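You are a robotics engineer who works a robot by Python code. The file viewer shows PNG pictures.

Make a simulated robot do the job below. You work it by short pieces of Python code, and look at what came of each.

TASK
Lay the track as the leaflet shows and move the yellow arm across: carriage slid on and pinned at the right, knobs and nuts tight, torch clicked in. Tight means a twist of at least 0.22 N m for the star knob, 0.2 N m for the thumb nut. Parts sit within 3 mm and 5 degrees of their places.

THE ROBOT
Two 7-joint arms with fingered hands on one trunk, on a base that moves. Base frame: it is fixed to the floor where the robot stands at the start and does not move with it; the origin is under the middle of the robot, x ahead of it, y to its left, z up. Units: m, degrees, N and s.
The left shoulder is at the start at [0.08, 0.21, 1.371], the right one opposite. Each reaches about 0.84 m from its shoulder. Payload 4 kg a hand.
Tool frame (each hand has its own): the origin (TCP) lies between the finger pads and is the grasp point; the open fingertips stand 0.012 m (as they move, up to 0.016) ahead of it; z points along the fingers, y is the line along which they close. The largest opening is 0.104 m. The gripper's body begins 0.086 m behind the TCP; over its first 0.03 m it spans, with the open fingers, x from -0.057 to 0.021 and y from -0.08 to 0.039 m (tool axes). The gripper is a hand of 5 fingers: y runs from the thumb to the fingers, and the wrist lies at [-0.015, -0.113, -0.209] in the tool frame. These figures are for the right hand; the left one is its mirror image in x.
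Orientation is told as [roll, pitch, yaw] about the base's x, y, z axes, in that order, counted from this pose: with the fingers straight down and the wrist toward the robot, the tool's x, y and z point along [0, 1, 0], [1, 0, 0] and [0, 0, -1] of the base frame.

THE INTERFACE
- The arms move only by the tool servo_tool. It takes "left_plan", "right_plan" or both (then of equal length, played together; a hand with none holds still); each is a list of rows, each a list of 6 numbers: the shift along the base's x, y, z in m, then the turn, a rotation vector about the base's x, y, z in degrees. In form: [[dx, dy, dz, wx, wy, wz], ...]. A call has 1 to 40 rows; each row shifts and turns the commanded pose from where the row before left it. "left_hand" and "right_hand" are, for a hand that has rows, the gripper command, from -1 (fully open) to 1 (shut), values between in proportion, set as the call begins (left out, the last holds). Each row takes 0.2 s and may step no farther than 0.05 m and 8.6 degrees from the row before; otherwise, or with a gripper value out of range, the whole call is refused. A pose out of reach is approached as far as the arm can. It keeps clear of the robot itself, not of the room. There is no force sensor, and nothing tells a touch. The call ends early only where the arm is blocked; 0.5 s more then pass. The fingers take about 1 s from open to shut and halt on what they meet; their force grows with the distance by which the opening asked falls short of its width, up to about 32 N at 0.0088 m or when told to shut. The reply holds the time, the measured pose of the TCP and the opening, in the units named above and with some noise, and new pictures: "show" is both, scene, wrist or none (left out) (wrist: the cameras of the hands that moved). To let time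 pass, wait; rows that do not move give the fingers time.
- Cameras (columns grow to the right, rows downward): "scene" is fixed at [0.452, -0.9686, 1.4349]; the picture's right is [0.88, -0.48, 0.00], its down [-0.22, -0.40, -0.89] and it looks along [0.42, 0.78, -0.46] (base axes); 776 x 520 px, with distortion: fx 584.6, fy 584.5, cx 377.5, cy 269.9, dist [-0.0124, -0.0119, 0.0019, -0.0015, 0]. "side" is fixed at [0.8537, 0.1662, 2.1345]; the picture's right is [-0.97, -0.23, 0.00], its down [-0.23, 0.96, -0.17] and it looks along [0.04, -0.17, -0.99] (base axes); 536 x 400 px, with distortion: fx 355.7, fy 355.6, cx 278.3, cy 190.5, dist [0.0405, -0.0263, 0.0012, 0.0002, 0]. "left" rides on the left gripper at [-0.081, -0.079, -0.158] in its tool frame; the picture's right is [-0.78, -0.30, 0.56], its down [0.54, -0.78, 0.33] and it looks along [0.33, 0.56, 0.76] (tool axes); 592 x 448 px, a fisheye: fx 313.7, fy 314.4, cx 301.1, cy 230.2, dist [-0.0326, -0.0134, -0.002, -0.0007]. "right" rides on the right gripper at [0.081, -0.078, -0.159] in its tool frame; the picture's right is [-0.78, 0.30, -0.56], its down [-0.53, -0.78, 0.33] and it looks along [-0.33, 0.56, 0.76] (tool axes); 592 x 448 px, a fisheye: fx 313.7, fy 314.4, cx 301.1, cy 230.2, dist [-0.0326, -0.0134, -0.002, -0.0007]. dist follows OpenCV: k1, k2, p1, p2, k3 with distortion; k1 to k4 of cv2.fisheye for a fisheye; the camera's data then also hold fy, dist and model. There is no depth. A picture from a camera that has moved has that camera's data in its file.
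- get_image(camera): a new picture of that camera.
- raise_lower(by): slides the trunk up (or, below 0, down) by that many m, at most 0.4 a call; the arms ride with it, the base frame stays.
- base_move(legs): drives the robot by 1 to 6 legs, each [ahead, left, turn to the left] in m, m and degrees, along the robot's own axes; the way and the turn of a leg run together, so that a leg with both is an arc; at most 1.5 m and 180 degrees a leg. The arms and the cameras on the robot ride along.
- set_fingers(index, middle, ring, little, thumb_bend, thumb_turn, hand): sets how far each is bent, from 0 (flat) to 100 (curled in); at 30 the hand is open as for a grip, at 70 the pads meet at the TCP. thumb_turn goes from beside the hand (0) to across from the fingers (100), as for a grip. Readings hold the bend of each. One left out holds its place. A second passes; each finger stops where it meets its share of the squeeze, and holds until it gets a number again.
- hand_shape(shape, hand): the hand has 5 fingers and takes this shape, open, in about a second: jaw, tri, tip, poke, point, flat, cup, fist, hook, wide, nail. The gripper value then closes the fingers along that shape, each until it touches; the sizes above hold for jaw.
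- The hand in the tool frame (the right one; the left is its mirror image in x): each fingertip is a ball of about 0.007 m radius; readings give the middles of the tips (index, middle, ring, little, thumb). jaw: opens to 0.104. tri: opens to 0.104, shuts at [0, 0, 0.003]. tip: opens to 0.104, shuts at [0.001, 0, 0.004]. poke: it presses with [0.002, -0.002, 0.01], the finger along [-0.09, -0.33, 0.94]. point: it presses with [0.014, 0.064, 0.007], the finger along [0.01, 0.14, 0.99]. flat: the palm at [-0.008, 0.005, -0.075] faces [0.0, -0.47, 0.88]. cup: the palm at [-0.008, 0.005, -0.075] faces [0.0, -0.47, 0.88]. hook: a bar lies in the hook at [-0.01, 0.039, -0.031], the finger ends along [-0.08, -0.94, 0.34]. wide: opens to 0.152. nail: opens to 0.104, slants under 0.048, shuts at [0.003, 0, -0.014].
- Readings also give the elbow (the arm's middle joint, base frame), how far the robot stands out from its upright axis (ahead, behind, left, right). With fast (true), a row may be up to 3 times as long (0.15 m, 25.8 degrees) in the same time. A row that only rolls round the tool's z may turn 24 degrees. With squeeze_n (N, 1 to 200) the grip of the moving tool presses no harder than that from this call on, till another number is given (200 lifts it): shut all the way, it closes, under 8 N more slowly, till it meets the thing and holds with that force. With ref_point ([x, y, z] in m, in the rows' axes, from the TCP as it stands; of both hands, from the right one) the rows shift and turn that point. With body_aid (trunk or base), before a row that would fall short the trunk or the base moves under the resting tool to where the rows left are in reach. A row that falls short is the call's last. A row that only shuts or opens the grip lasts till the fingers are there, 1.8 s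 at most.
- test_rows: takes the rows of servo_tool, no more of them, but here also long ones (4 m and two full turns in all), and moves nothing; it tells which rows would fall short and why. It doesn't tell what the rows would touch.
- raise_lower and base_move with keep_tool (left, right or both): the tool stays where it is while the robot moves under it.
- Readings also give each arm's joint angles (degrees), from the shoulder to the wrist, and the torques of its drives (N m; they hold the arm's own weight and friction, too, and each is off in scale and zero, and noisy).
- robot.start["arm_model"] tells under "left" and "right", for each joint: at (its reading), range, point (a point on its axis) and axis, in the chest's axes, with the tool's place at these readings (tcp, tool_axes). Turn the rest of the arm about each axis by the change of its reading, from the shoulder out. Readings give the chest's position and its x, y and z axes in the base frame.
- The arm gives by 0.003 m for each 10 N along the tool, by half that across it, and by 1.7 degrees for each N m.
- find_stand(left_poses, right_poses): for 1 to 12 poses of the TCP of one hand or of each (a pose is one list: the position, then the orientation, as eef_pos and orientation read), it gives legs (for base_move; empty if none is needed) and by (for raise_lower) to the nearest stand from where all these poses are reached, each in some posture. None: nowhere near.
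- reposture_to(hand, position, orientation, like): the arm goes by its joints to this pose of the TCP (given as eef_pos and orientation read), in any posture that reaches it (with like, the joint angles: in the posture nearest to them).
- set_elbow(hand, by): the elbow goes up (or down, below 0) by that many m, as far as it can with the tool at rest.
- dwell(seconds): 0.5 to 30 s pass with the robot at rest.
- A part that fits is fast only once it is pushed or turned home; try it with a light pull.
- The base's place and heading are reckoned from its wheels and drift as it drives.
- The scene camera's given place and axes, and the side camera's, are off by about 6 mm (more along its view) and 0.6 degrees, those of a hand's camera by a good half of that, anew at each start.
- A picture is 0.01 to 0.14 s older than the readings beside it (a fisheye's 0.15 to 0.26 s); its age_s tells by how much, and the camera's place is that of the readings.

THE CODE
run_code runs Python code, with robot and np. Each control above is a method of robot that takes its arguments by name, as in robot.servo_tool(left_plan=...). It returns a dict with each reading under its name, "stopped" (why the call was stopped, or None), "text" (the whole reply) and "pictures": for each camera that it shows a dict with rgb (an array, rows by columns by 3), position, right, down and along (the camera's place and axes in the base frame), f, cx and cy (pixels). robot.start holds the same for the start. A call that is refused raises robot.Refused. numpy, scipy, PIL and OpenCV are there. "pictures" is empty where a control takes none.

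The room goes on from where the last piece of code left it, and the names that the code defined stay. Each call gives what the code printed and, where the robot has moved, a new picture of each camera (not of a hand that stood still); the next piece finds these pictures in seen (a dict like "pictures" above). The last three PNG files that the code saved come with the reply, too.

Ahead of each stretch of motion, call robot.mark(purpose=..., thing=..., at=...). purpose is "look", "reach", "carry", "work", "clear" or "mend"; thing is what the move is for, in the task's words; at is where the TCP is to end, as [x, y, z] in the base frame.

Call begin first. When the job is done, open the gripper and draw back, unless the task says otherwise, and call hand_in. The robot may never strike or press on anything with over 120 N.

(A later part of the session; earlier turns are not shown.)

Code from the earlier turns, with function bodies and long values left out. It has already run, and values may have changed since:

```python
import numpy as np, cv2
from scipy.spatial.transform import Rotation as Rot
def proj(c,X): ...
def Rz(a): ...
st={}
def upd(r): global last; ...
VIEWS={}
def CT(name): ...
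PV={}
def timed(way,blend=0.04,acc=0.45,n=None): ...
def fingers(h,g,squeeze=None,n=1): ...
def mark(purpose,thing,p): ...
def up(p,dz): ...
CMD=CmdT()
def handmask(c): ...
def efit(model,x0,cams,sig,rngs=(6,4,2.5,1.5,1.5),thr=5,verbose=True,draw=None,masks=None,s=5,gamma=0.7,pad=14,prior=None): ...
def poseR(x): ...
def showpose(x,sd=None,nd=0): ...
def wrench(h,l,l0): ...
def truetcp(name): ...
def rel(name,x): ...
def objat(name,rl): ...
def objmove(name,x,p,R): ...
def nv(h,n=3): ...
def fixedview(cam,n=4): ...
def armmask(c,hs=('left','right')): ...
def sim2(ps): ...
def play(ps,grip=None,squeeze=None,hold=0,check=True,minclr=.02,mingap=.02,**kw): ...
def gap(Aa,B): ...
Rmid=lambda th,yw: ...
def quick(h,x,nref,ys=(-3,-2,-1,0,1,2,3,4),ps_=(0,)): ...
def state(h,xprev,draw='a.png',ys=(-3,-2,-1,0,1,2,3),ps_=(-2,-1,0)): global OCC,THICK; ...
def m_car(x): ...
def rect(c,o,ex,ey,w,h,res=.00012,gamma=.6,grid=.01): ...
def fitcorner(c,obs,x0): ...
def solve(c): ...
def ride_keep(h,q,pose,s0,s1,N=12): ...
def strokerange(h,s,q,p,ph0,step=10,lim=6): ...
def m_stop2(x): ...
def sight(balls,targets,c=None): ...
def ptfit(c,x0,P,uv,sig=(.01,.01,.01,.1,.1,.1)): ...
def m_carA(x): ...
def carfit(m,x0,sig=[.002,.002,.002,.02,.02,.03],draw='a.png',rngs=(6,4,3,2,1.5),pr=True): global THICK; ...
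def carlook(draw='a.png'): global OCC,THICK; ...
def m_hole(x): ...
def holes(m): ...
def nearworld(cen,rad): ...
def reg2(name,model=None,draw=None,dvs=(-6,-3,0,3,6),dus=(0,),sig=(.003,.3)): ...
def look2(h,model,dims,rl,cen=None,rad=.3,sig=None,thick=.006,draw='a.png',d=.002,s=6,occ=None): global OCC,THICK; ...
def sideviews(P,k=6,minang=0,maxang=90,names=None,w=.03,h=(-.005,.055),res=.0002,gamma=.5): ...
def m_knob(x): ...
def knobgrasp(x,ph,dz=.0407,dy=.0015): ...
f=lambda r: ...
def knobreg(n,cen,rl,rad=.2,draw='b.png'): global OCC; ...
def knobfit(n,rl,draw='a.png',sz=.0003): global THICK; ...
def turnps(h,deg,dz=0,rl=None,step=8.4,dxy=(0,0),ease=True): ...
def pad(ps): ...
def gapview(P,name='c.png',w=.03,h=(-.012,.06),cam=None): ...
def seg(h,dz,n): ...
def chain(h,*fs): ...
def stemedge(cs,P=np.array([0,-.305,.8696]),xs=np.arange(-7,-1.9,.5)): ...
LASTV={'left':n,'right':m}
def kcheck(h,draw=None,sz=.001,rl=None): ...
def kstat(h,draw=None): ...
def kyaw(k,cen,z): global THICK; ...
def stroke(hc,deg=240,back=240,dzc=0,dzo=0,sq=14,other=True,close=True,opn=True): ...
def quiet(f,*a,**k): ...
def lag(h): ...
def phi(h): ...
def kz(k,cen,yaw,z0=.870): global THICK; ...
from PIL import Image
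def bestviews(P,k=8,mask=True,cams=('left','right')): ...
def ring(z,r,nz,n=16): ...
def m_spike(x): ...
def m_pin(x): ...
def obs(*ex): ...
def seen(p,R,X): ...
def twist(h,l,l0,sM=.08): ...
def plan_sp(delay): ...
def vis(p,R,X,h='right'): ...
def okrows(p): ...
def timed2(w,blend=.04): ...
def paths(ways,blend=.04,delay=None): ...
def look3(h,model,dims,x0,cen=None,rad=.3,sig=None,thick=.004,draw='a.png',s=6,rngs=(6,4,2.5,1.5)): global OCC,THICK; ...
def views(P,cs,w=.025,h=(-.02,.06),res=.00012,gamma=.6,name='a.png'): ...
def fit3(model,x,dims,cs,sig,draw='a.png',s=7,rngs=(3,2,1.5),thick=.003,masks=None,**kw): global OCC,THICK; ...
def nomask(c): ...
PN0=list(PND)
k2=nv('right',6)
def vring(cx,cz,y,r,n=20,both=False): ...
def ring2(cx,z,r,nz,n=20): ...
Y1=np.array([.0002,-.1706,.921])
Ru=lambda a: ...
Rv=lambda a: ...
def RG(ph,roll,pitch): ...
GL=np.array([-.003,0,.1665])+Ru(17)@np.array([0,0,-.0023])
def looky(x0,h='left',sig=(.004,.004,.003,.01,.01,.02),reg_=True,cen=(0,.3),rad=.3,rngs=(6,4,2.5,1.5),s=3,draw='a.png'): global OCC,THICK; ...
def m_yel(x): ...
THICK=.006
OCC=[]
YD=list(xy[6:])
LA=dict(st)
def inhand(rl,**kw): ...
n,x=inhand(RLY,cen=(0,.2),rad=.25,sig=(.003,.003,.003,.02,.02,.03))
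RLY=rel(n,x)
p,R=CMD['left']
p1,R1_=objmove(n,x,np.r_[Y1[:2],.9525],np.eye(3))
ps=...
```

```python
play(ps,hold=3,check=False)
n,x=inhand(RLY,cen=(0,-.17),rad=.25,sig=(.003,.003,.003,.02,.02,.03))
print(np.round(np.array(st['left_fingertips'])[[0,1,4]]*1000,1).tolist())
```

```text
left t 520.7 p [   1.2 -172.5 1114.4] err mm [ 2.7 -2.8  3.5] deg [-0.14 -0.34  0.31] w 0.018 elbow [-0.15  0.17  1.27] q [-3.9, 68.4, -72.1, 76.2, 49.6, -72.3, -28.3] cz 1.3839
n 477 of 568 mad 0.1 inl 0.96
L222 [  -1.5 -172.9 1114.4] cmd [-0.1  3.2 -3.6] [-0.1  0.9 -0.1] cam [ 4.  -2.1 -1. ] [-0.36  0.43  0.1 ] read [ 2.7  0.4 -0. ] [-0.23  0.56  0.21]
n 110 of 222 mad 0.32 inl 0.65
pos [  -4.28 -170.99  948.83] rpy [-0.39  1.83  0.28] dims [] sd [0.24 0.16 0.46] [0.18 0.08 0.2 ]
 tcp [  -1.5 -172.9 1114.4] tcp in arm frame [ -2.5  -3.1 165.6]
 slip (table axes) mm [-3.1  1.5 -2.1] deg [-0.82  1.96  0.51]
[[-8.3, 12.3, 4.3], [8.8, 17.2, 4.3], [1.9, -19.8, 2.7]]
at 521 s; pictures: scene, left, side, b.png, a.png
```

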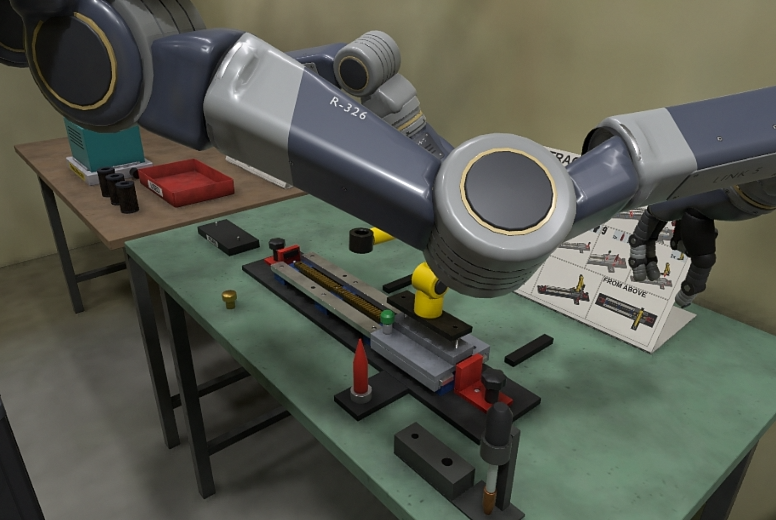

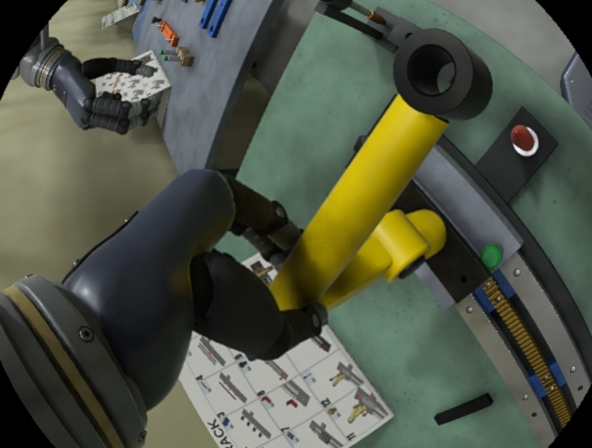

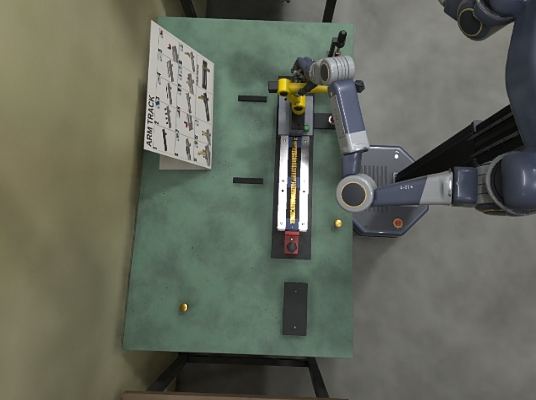

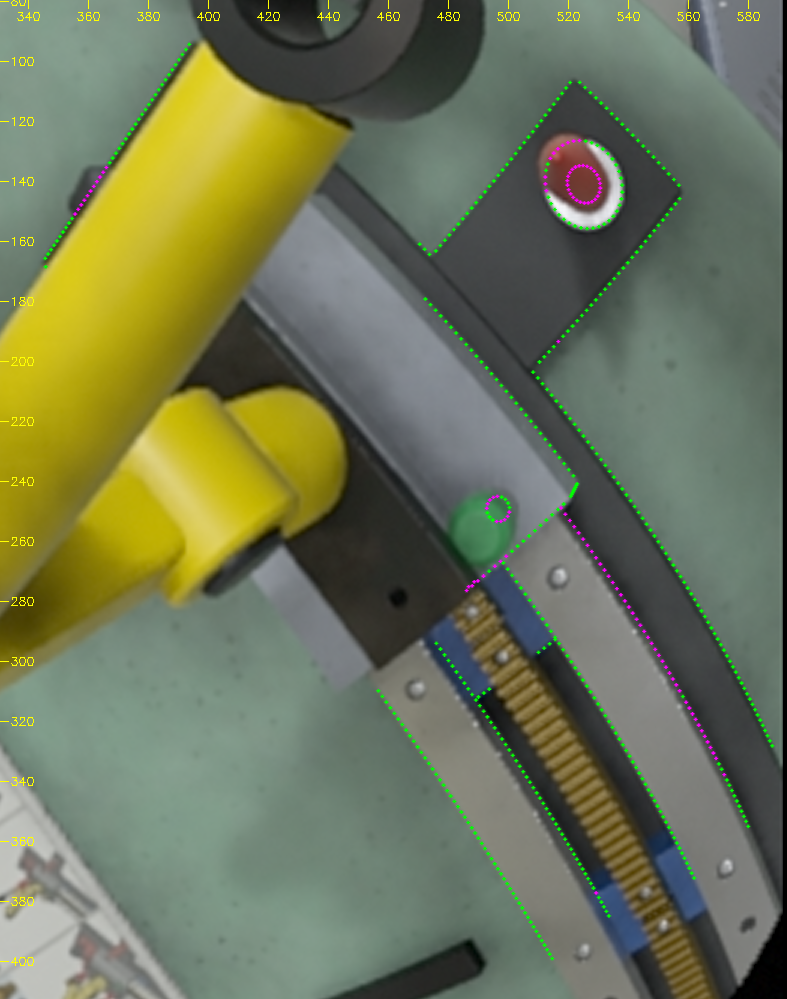

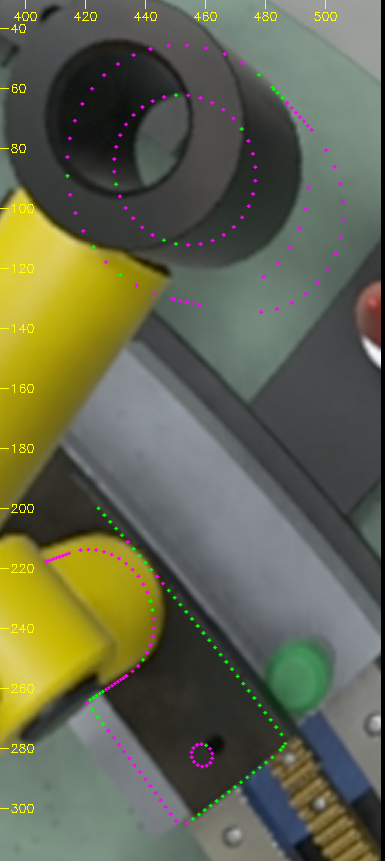

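```python
def yfit(n,x0,ptsuv=None,k2=None,scene=True,draw='a.png',s=3,rngs=(4,3,2,1.5)):
    global OCC,THICK
    c=CT(n);x=np.array(x0[:6])
    if ptsuv is not None:
        P=np.array([[YD[11],0,YD[13]],[0,.058,YD[2]],[YD[0],YD[1],YD[2]]]);x=ptfit(c,x,P,np.array(ptsuv,float),sig=(.005,.005,.003,.05,.05,.08))
        if isinstance(x,tuple): x=x[0]
    THICK=.006;OCC=[];cs=[c];ms=[handmask(c)]
    x,sd=efit(m_yel,np.r_[x[:6],YD],cs,[.003,.003,.002,.03,.03,.05]+[0]*17,rngs=rngs,thr=3,masks=ms,draw=draw,s=s);showpose(x[:6],sd);return x
x=yfit(n,x,[(431,70),(463,279),(456,303)])
kr=nv('right',6);PV[kr]=PV[k2].copy();mo=m_yel(x);OCC=[(mo[0],mo[1],[np.array(b)+np.tile([-.004,.004],3) for b in mo[3]])]
reg2(kr,nearworld((0,-.17),.3),dvs=(-3,0,3),dus=(-3,0,3));LASTV['right']=kr
cS=fixedview('scene',6);OCC=[];THICK=.006
xr,sd=efit(m_yel,np.r_[x[:6],YD],[CT(kr),cS],[.003,.003,.003,.03,.03,.05]+[0]*17,rngs=(3,2,1.5),thr=3,masks=[handmask(CT(kr)),armmask(cS)],draw='b.png',s=6);showpose(xr[:6],sd)
```

```text
res px [ 18.9 147.2 -13.1 -61.6  -6.1 -85.6]
n 85 of 204 mad 0.61 inl 0.49
pos [ -35.65 -166.28  950.29] rpy [ 8.56 -8.42 14.2 ] dims [] sd [0.28 0.2  0.55] [0.15 0.25 0.27]
n 710 of 906 mad 0.16 inl 0.88
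R223 [  38.3 -492.6 1130.5] cmd [ 1.7  2.6 -0.5] [-0.95  0.15  0.46] cam [2.1 0.3 0.8] [-0.05  0.11  0.16] read [ 3.6 -0.3 -0.1] [-0.09  0.1   0.26]
n 264 of 544 mad 0.6 inl 0.5
pos [ -36.33 -167.45  952.06] rpy [ 9.34 -8.79 13.7 ] dims [] sd [0.3  0.46 0.35] [0.13 0.07 0.13]
at 521 s; pictures: a.png, b.png
```

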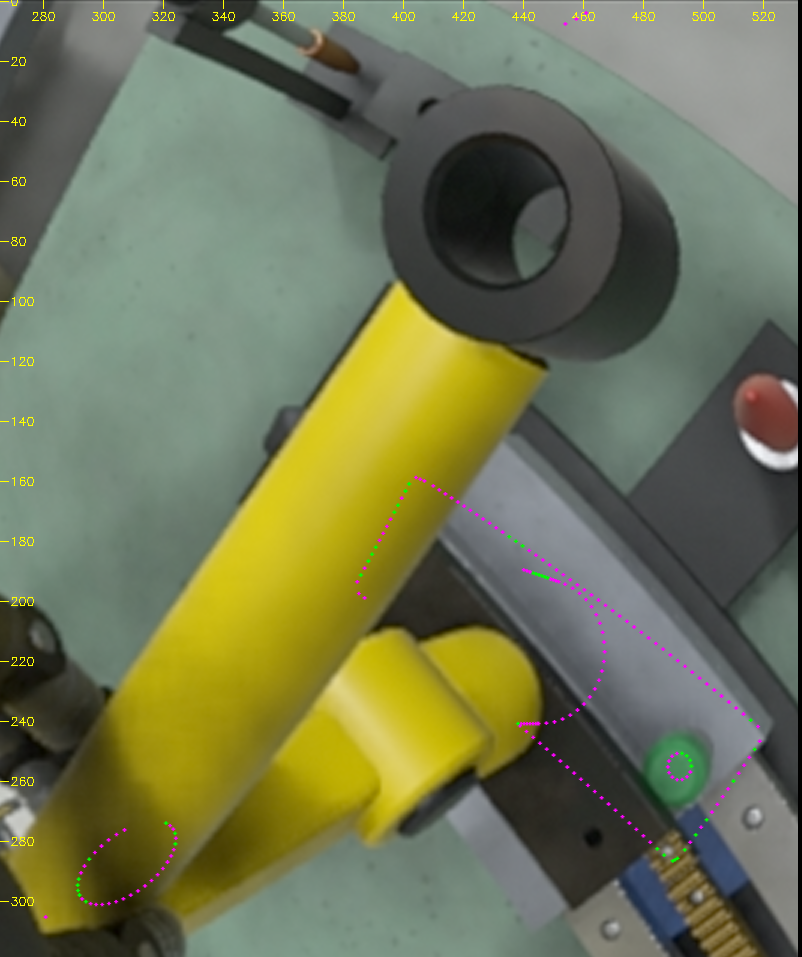

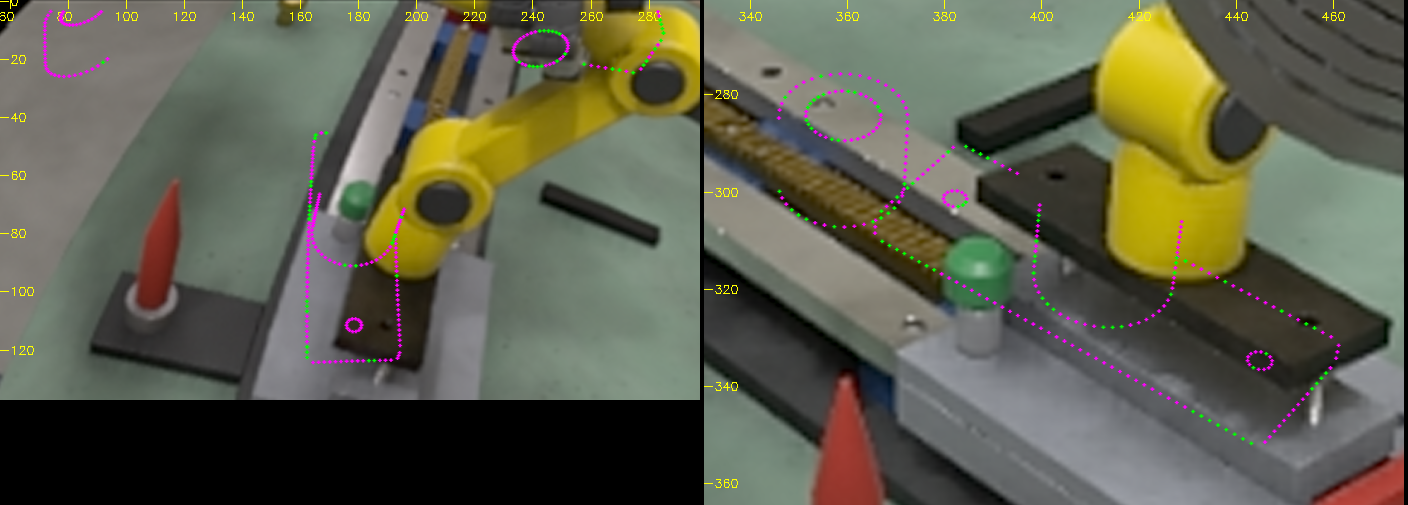

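```python
from scipy.optimize import least_squares
def pfit(c,x0,P,uv,sig):
    r=least_squares(lambda x:np.r_[(proj(c,x[:3]+P@poseR(x).T)-uv).ravel()/1.,(x-x0)/sig],x0,x_scale=sig);print(' px',r.fun[:uv.size].round(1));return r.x
def yfit(n,x0,ptsuv=None,draw='a.png',s=3,rngs=(4,3,2,1.5)):
    global OCC,THICK
    c=CT(n);x=np.array(x0[:6])
    if ptsuv is not None:
        P=np.array([[YD[11],0,YD[13]],[0,.058,YD[2]],[YD[0],YD[1],YD[2]]]);x=pfit(c,x,P,np.array(ptsuv,float),np.array((.005,.005,.002,.05,.05,.08)))
    THICK=.006;OCC=[]
    x,sd=efit(m_yel,np.r_[x[:6],YD],[c],[.003,.003,.002,.03,.03,.05]+[0]*17,rngs=rngs,thr=3,masks=[handmask(c)],draw=draw,s=s);showpose(x[:6],sd);return x
print(np.round(YD,4))
x=yfit(n,objat(n,RLY),[(431,70),(463,279),(456,303)])
OCC=[];THICK=.006
xr,sd=efit(m_yel,np.r_[x[:6],YD],[CT(kr),cS],[.003,.003,.003,.03,.03,.05]+[0]*17,rngs=(3,2,1.5),thr=3,masks=[handmask(CT(kr)),armmask(cS)],draw='b.png',s=5);showpose(xr[:6],sd)
```

```text
[ 0.0228  0.0731  0.0095  0.0221  0.0633  0.0217  0.0142  0.0443  0.1686  0.0207  0.0105 -0.1405  0.1506  0.1735  0.016   0.0926  0.0123]
 px [ 0.  -0.  -0.9 -0.5  0.5  0.7]
n 236 of 240 mad 0.24 inl 0.77
pos [ -11.46 -171.13  951.88] rpy [0.94 3.98 1.63] dims [] sd [0.12 0.1  0.2 ] [0.09 0.04 0.11]
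n 424 of 443 mad 0.23 inl 0.8
pos [  -8.98 -171.43  953.84] rpy [0.47 3.19 0.69] dims [] sd [0.14 0.22 0.17] [0.12 0.07 0.12]
at 521 s; pictures: a.png, b.png
```

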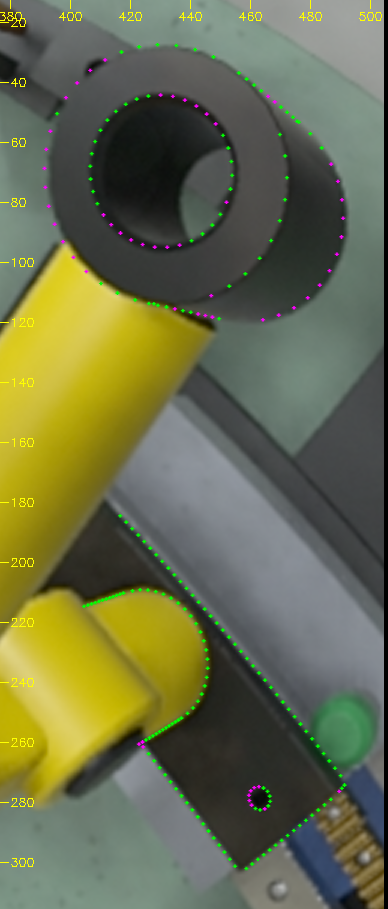

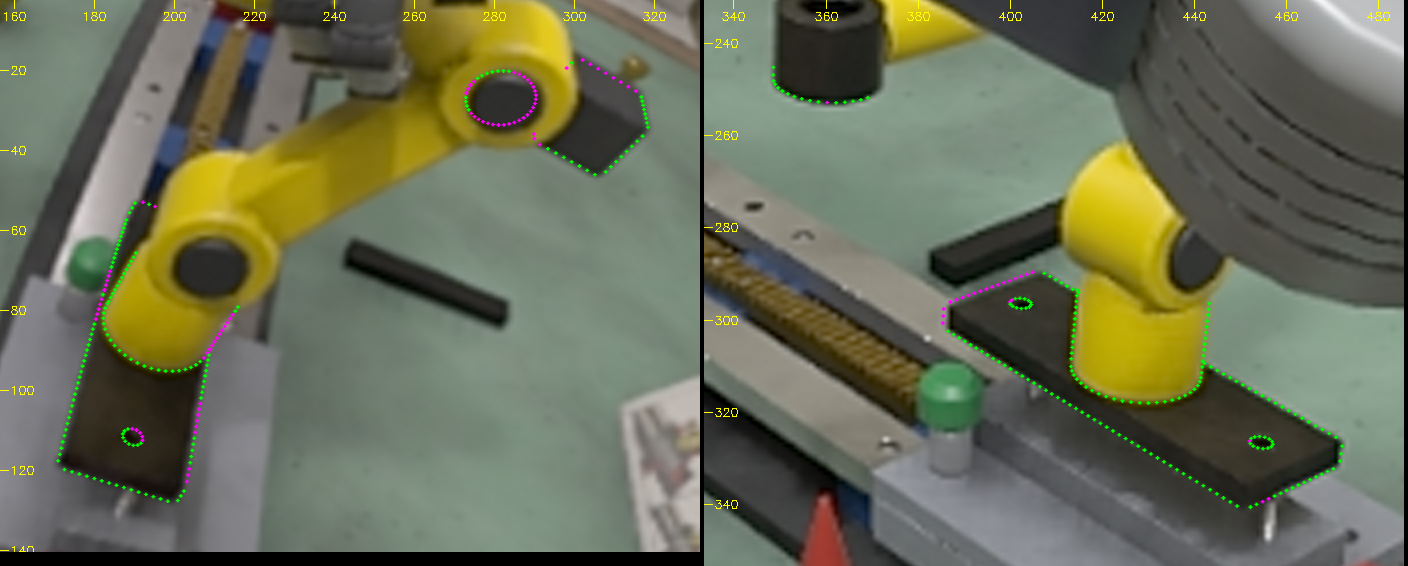

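```python
def ytrack(x,draw=None,both=True):
    global OCC,THICK
    n=nv('left',1);PV[n]=PV[LASTV['left']].copy();LASTV['left']=n;THICK=.006;OCC=[];c=CT(n)
    xl,sd=efit(m_yel,np.r_[x[:6],YD],[c],[.003,.003,.002,.03,.03,.05]+[0]*17,rngs=(8,5,3,2,1.5),thr=3,masks=[handmask(c)],draw=draw,s=3,verbose=False)
    print('L',(xl[:3]*1000).round(1),np.degrees(xl[3:6]).round(2),round(LASTINL,2) if LASTINL<5 else LASTINL,np.round(np.array(st['left_fingertips'])[[0,1,4]]*1000,1).tolist(),st['t'])
    return n,xl
for i in range(4):
    upd(robot.dwell(seconds=.5));n,x=ytrack(x,draw='a.png')
```

```text
L [ -10.6 -173.1  952.2] [0.15 3.62 0.64] 172.57598876953125 [[-8.3, 12.3, 4.3], [8.8, 17.2, 4.3], [1.9, -19.8, 2.7]] 521.2
L [  -9.4 -172.9  951.9] [0.27 3.27 0.52] 179.767333984375 [[-8.3, 12.3, 4.3], [8.8, 17.2, 4.3], [1.9, -19.8, 2.7]] 521.7
L [  -9.  -172.8  951.9] [0.28 3.11 0.51] 177.75875854492188 [[-8.3, 12.3, 4.3], [8.8, 17.2, 4.3], [1.9, -19.8, 2.7]] 522.2
L [  -8.9 -172.8  952. ] [0.25 3.08 0.5 ] 178.5126953125 [[-8.3, 12.3, 4.3], [8.8, 17.2, 4.3], [1.9, -19.8, 2.7]] 522.7
at 523 s; pictures: scene, side, a.png
```

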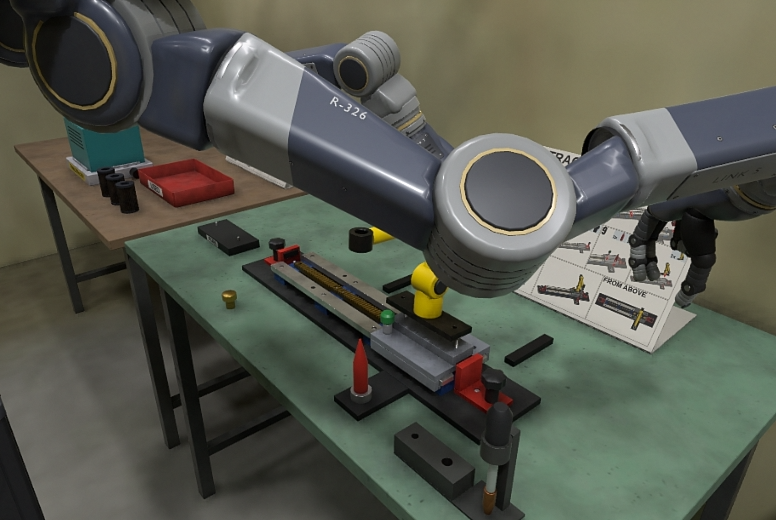

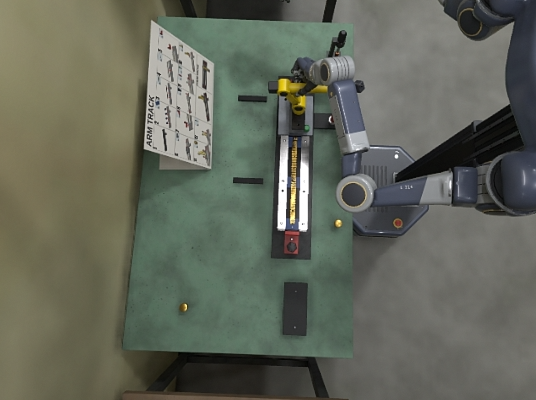

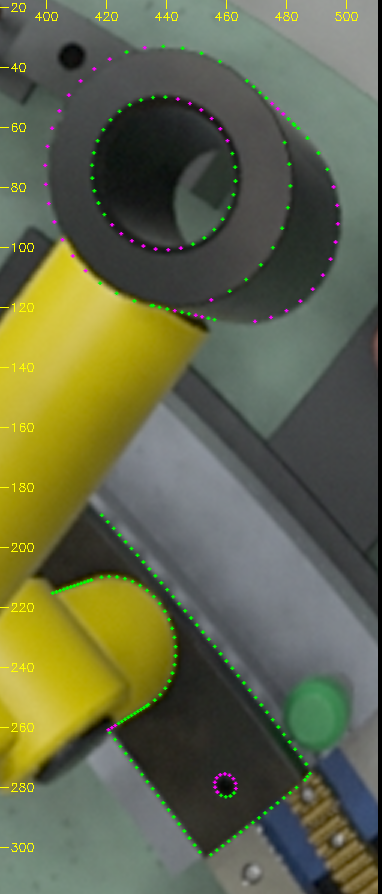

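```python
def yall(n,x,draw='b.png',s=4):
    """left, right and scene pictures together"""
    global OCC,THICK
    kr=nv('right',4);PV[kr]=PV[LASTV['right']].copy();LASTV['right']=kr;mo=m_yel(np.r_[x[:6],YD]);oc=[(mo[0],mo[1],[np.array(b)+np.tile([-.004,.004],3) for b in mo[3]])]
    OCC=oc;THICK=.010;quiet(reg2,kr,nearworld((0,-.17),.25),dvs=(0,),dus=(0,));OCC=oc;quiet(reg2,n,nearworld((0,-.17),.25),dvs=(0,),dus=(0,))
    cS=fixedview('scene',4);OCC=[];THICK=.006;o={}
    for nm,cs,ms in (('L',[CT(n)],[handmask(CT(n))]),('R+S',[CT(kr),cS],[handmask(CT(kr)),armmask(cS)]),('all',[CT(n),CT(kr),cS],[handmask(CT(n)),handmask(CT(kr)),armmask(cS)])):
        xx,sd=efit(m_yel,np.r_[x[:6],YD],cs,[.003,.003,.003,.03,.03,.05]+[0]*17,rngs=(3,2,1.5),thr=3,masks=ms,draw=draw if nm=='all' else None,s=s,verbose=False);o[nm]=xx
        H=xx[:3]+np.array([[0,.058,0],[0,-.058,0]])@poseR(xx).T
        print(nm,(xx[:3]*1000).round(1),np.degrees(xx[3:6]).round(2),'holes-studs',((H-STUDS)*1000).round(1).tolist())
    return o,kr,cS
STUDS=np.array([[-.00036,-.1126,.943],[.00076,-.2286,.943]])
o,kr,cS=yall(n,x)
RYT=Rz(np.radians(.55))
p1,R1_=objmove(n,o['all'],np.r_[Y1[:2],.9485],RYT);p,R=CMD['left'];print((p1-p)*1000,np.degrees(Rot.from_matrix(R1_@R.T).as_rotvec()))
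RLY=rel(n,x)
play({'left':timed([CMD['left'],(p1,R1_,.01)],n=6)},hold=3,check=False)
k=nv('left');PV[k]=PV[n].copy();x0=objat(k,RLY);LASTV['left']=k
n,x=ytrack(x0);o,kr,cS=yall(n,x)
```

```text
L [  -9.  -171.8  951.3] [0.3  2.99 0.51] holes-studs [[-9.1, -1.2, 8.6], [-9.2, -1.2, 8.0]]
R+S [  -7.9 -170.1  952. ] [0.03 3.39 0.32] holes-studs [[-7.9, 0.5, 9.0], [-8.3, 0.5, 8.9]]
all [  -9.5 -171.8  953.3] [-0.04  3.25  0.53] holes-studs [[-9.7, -1.2, 10.2], [-9.7, -1.2, 10.3]]
[ 0.577   0.9587 -4.6083] [ 0.0709 -3.2464  0.0149]
left t 524.6 p [   2.4 -171.4 1110.6] err mm [ 3.3 -2.6  4.3] deg [-0.23  0.02  0.25] w 0.018 elbow [-0.15  0.18  1.26] q [-3.2, 67.4, -73.8, 78.3, 45.8, -71.3, -26.6] cz 1.3839
L [  -4.2 -170.1  947.3] [0.22 1.35 0.76] 160.59033203125 [[-8.3, 12.3, 4.3], [8.8, 17.2, 4.3], [1.9, -19.8, 2.7]] 524.6
L [  -3.9 -170.8  946.6] [0.19 1.32 0.76] holes-studs [[-4.3, -0.2, 3.8], [-3.9, -0.2, 3.4]]
R+S [  -2.8 -168.8  947.7] [0.08 1.64 0.58] holes-studs [[-3.0, 1.8, 4.7], [-2.9, 1.8, 4.6]]
all [  -4.6 -170.6  948.9] [-0.17  1.54  0.77] holes-studs [[-5.0, -0.0, 5.8], [-4.6, -0.0, 6.1]]
at 525 s; pictures: scene, left, side, b.png
```

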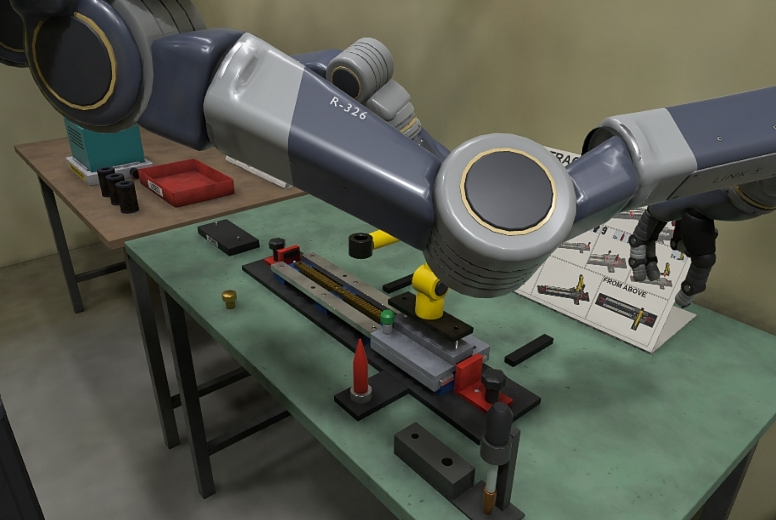

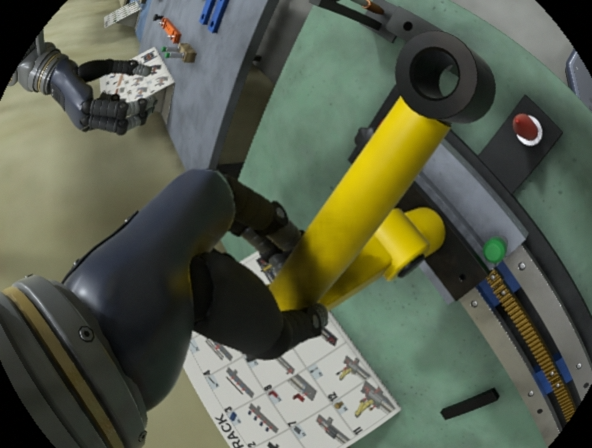

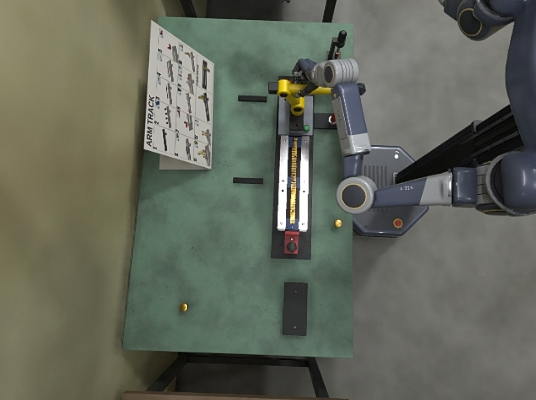

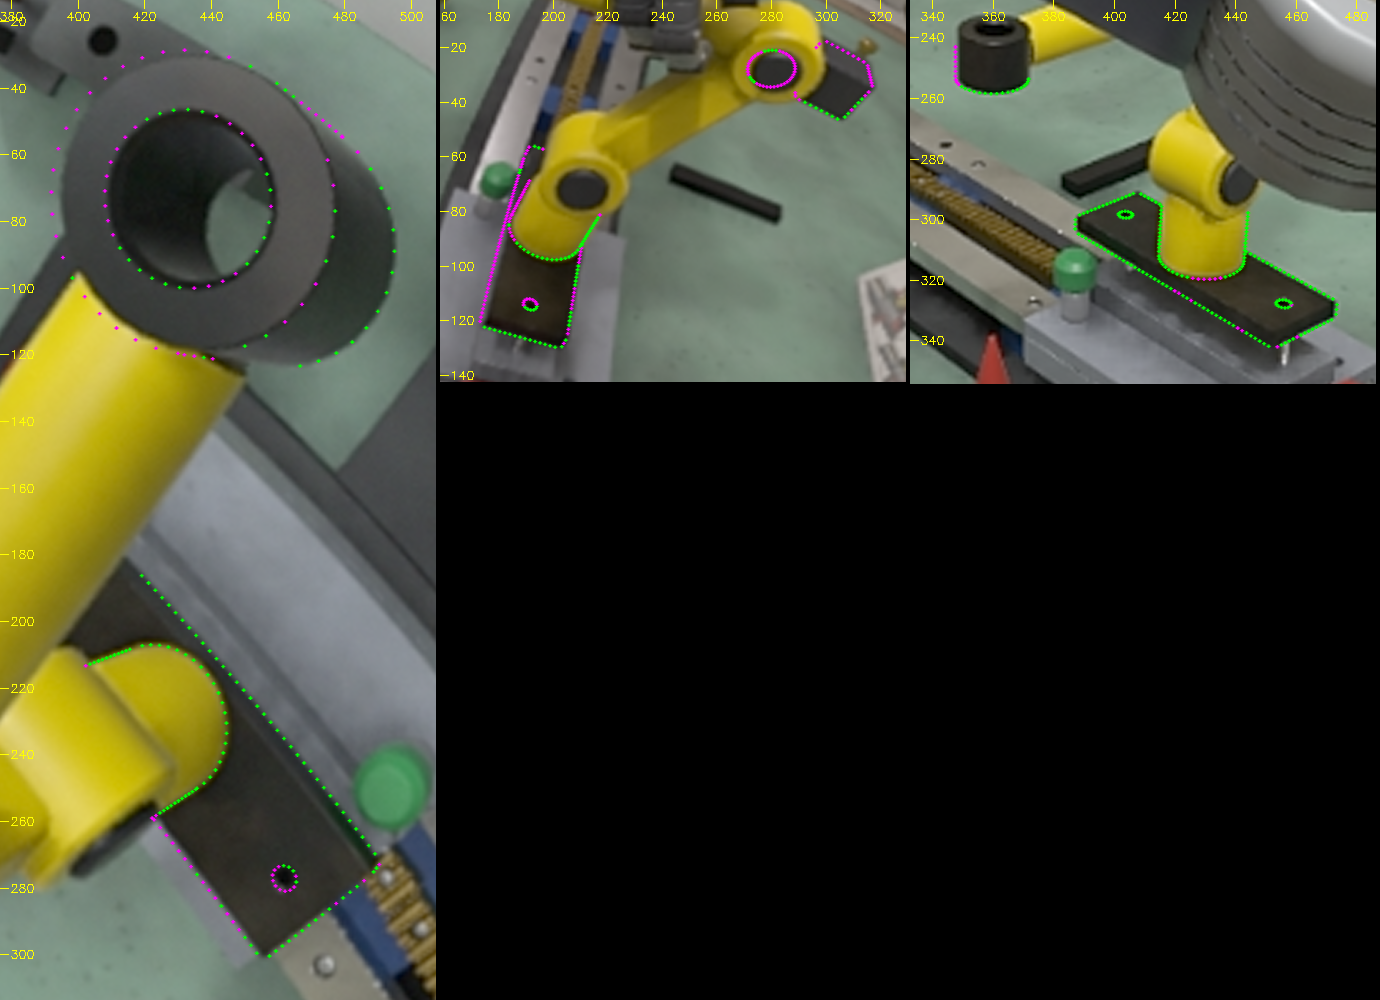

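```python
for i in range(2):
    upd(robot.dwell(seconds=.6));n,x=ytrack(x)
o,kr,cS=yall(n,x,draw=None)
views(STUDS[1],[CT(kr),cS],w=.03,h=(-.03,.035),res=.0001,name='a.png',gamma=.55)
im=rect(CT(n),np.r_[STUDS[0][:2],x[2]+.0095],np.array([1.,0,0]),np.array([0,1.,0]),(-.055,.035),(-.03,.03),res=.0001,gamma=.5);Image.fromarray(im).save('b.png')
xp=fit3(m_pin,np.r_[-.0383,-.1107,.9052,0,0,0],PN0,[CT(n)],[.002,.002,0,0,0,0],masks=[nomask(CT(n))],draw='c.png');print(CT(n)['position'])
```

```text
L [  -3.4 -170.4  946.8] [0.21 1.13 0.77] 169.39501953125 [[-8.3, 12.3, 4.3], [8.8, 17.2, 4.3], [1.9, -19.8, 2.7]] 525.2
L [  -3.8 -170.3  946.6] [0.29 1.31 0.75] 167.40402221679688 [[-8.3, 12.3, 4.3], [8.8, 17.2, 4.3], [1.9, -19.8, 2.7]] 525.8
L [  -3.8 -170.5  946.7] [0.28 1.33 0.73] holes-studs [[-4.2, 0.1, 4.0], [-3.8, 0.2, 3.5]]
R+S [  -3.5 -169.2  947.8] [-0.04  1.88  0.71] holes-studs [[-3.8, 1.4, 4.8], [-3.5, 1.4, 4.9]]
all [  -4.5 -170.3  948.6] [-0.09  1.55  0.82] holes-studs [[-4.9, 0.3, 5.5], [-4.4, 0.3, 5.7]]
 right dir [ 0.98 -0.21  0.  ] el 47
 right dir [ 0.66 -0.75  0.  ] el 33
n 121 of 130 mad 0.26 inl 0.81
pos [ -38.81 -110.73  905.2 ] rpy [0. 0. 0.] dims [] sd [0.11 0.1  0.  ] [0. 0. 0.]
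[-0.1498 -0.124   1.2203]
at 526 s; pictures: scene, side, a.png, b.png, c.png
```

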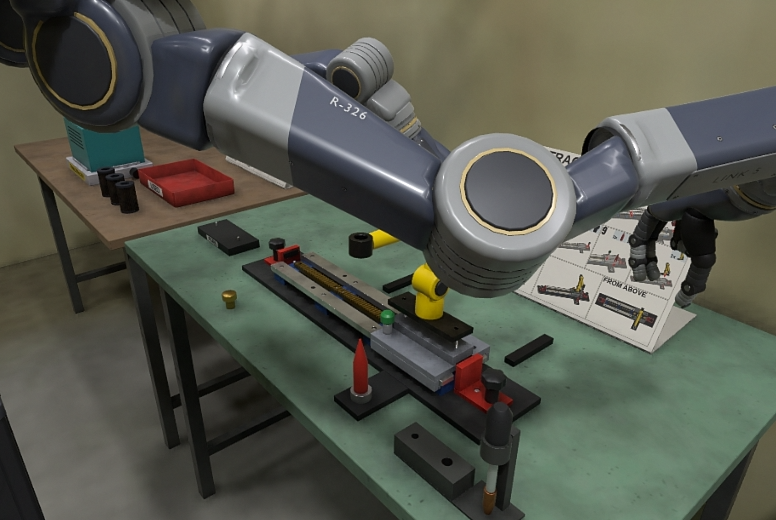

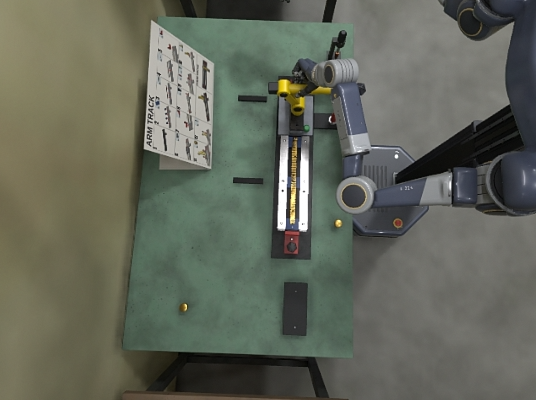

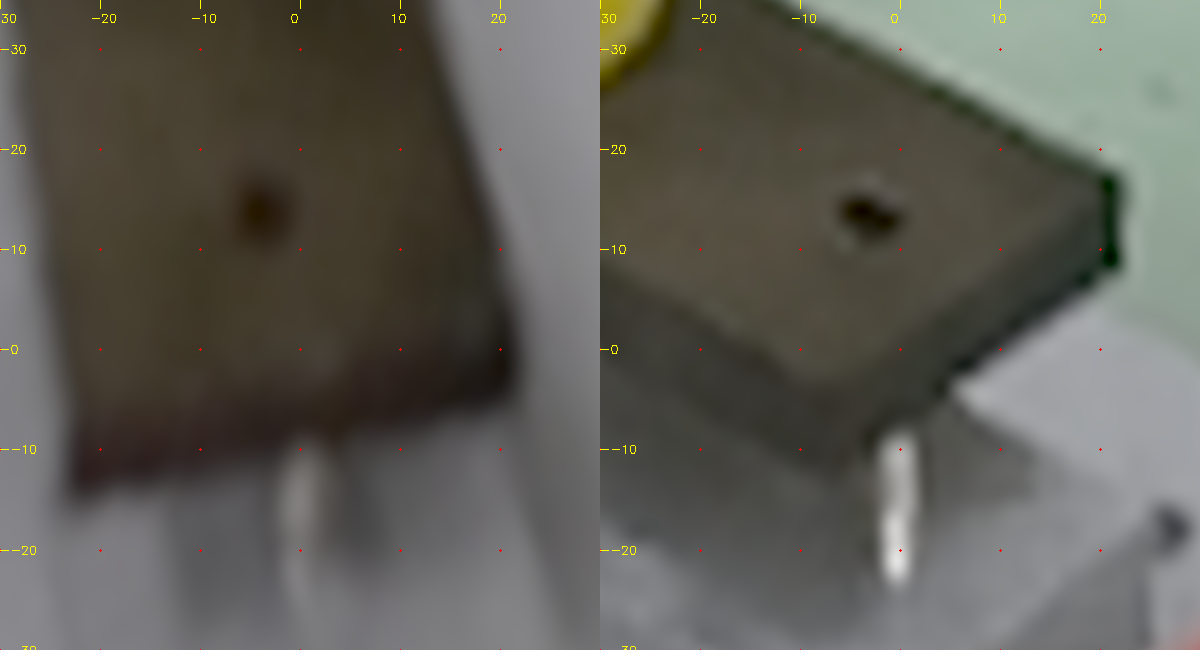

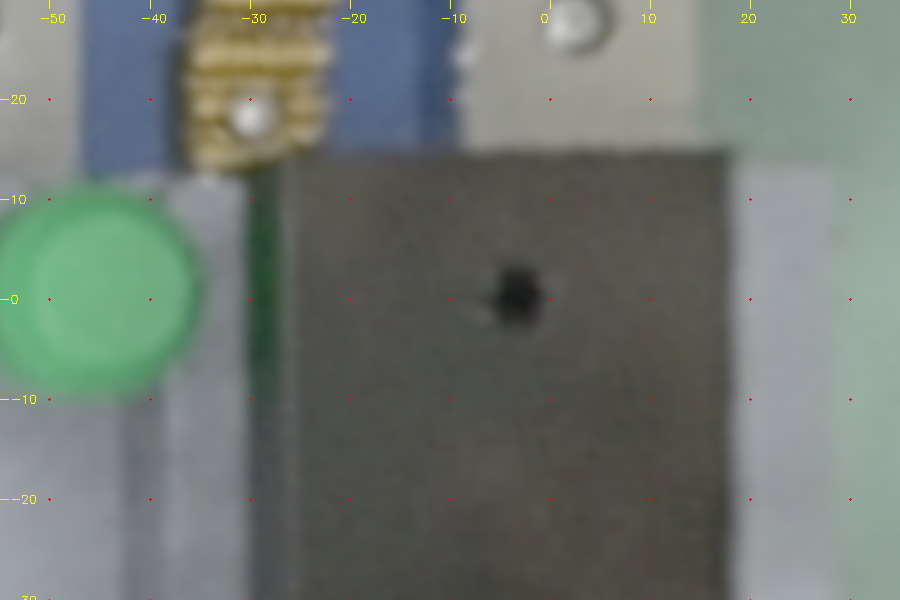

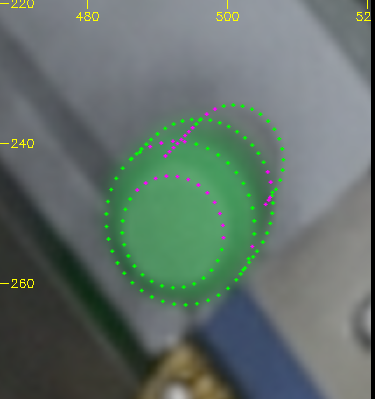

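```python
def ymove(d,nrows=5,hold=4,rot=None):
    global n,x,o,kr,cS
    rl=rel(n,x);p,R=CMD['left'];R2=R if rot is None else Rot.from_rotvec(np.radians(rot)).as_matrix()@R
    play({'left':timed([CMD['left'],(p+np.array(d)/1000,R2,.01)],n=nrows)},hold=hold,check=False)
    k=nv('left');PV[k]=PV[n].copy();x0=objat(k,rl);LASTV['left']=k
    n,x=ytrack(x0);o,kr,cS=yall(n,x,draw=None);x=o['L']
    views(STUDS[1],[CT(kr),cS],w=.03,h=(-.03,.03),res=.0001,name='a.png',gamma=.55)
    im=rect(CT(n),np.r_[STUDS[0][:2],x[2]+.0095],np.array([1.,0,0]),np.array([0,1.,0]),(-.055,.035),(-.025,.025),res=.0001,gamma=.5);Image.fromarray(im).save('b.png')
ymove([3.7,-.2,-1.2])
```

```text
left t 527.7 p [   5.4 -172.2 1109.3] err mm [ 2.6 -3.3  4.2] deg [-0.23  0.02  0.25] w 0.018 elbow [-0.15  0.18  1.27] q [-3.2, 67.4, -73.6, 77.7, 46.0, -71.0, -27.1] cz 1.3839
L [  -0.5 -169.9  946.9] [0.21 1.45 0.95] 170.62814331054688 [[-8.3, 12.3, 4.3], [8.8, 17.2, 4.3], [1.9, -19.8, 2.7]] 527.7
L [  -1.  -170.5  945.6] [0.26 1.6  0.81] holes-studs [[-1.4, 0.1, 2.9], [-0.9, 0.1, 2.4]]
R+S [  -0.5 -169.4  947.5] [-0.05  1.81  0.75] holes-studs [[-0.9, 1.2, 4.4], [-0.5, 1.2, 4.5]]
all [  -1.6 -170.5  948.1] [-0.17  1.75  0.89] holes-studs [[-2.1, 0.1, 5.0], [-1.4, 0.1, 5.3]]
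 right dir [ 0.98 -0.21  0.  ] el 47
 right dir [ 0.66 -0.75  0.  ] el 33
at 528 s; pictures: scene, left, side, a.png, b.png
```

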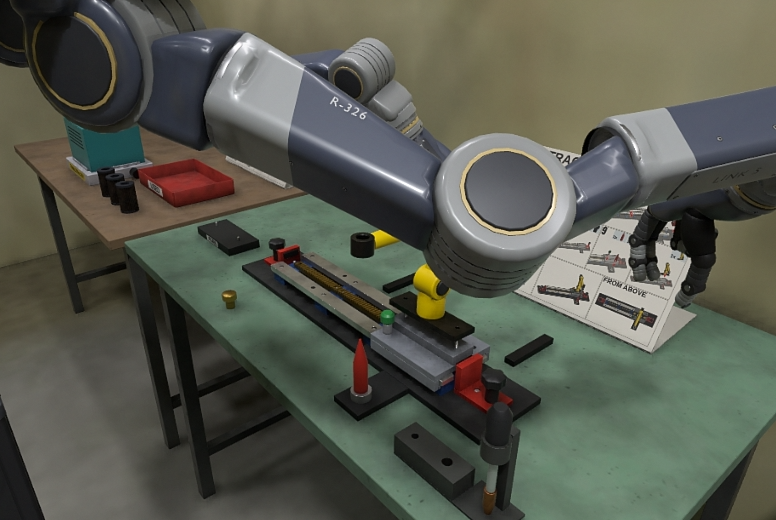

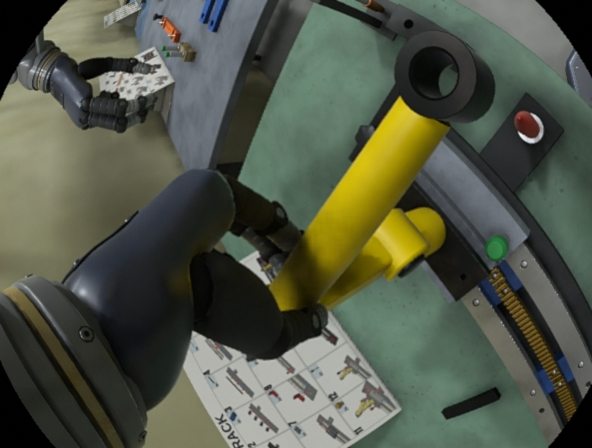

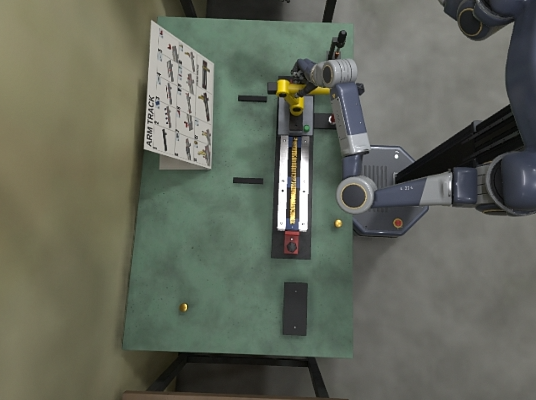

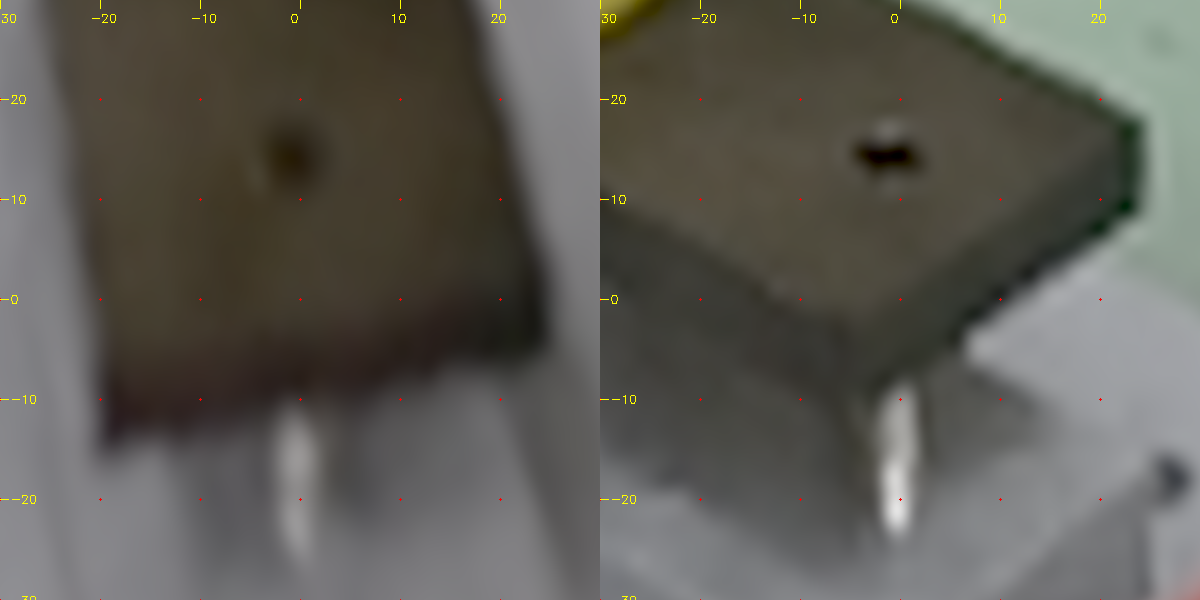

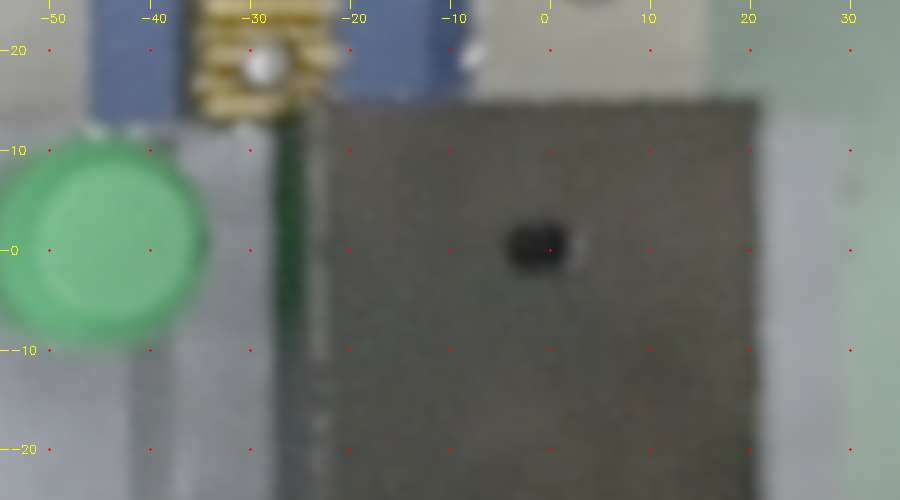

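```python
rl=rel(n,x);p,R=CMD['left'];d=np.array([.0008,-.0001,0]);LA=dict(st)
ps={'left':[(p,R),(p+d*.5,R),(p+d+[0,0,-.0005],R),(p+d+[0,0,-.0015],R)]+[(p+d+[0,0,-.0015*k],R) for k in range(2,8)]}
play(ps,hold=3,check=False)
print('F',wrench('left',st,LA)[0].round(1))
k=nv('left');PV[k]=PV[n].copy();x0=objat(k,rl);LASTV['left']=k;print((x0[:3]*1000).round(1))
n,x=ytrack(x0);o,kr,cS=yall(n,x,draw='c.png');x=o['L']
views(STUDS[1],[CT(kr),cS],w=.03,h=(-.03,.03),res=.0001,name='a.png',gamma=.55)
im=rect(CT(n),np.r_[STUDS[0][:2],x[2]+.0095],np.array([1.,0,0]),np.array([0,1.,0]),(-.055,.035),(-.025,.025),res=.0001,gamma=.5);Image.fromarray(im).save('b.png')
```

```text
left t 530.4 p [   5.4 -170.8 1100.1] err mm [ 1.9 -1.7  5.5] deg [-0.23  0.02  0.25] w 0.018 elbow [-0.15  0.18  1.26] q [-3.3, 66.3, -74.2, 77.0, 45.1, -69.8, -27.2] cz 1.3839
F [ 0.2  0.4 -0.1]
[  -1.8 -171.1  934.2]
L [  -1.9 -171.1  935. ] [0.28 1.42 0.66] 163.9602508544922 [[-8.3, 12.3, 4.3], [8.8, 17.2, 4.3], [1.9, -19.8, 2.7]] 530.4
L [  -0.6 -170.9  935.5] [0.28 1.3  0.76] holes-studs [[-1.0, -0.3, -7.2], [-0.6, -0.3, -7.8]]
R+S [  -0.1 -169.6  936.3] [-0.14  1.89  0.65] holes-studs [[-0.4, 0.9, -6.9], [-0.2, 1.0, -6.6]]
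all [  -0.9 -170.8  936.8] [0.01 1.4  0.86] holes-studs [[-1.4, -0.2, -6.1], [-0.8, -0.2, -6.2]]
 right dir [ 0.98 -0.21  0.  ] el 47
 right dir [ 0.66 -0.75  0.  ] el 33
at 530 s; pictures: scene, left, side, c.png, a.png, b.png
```

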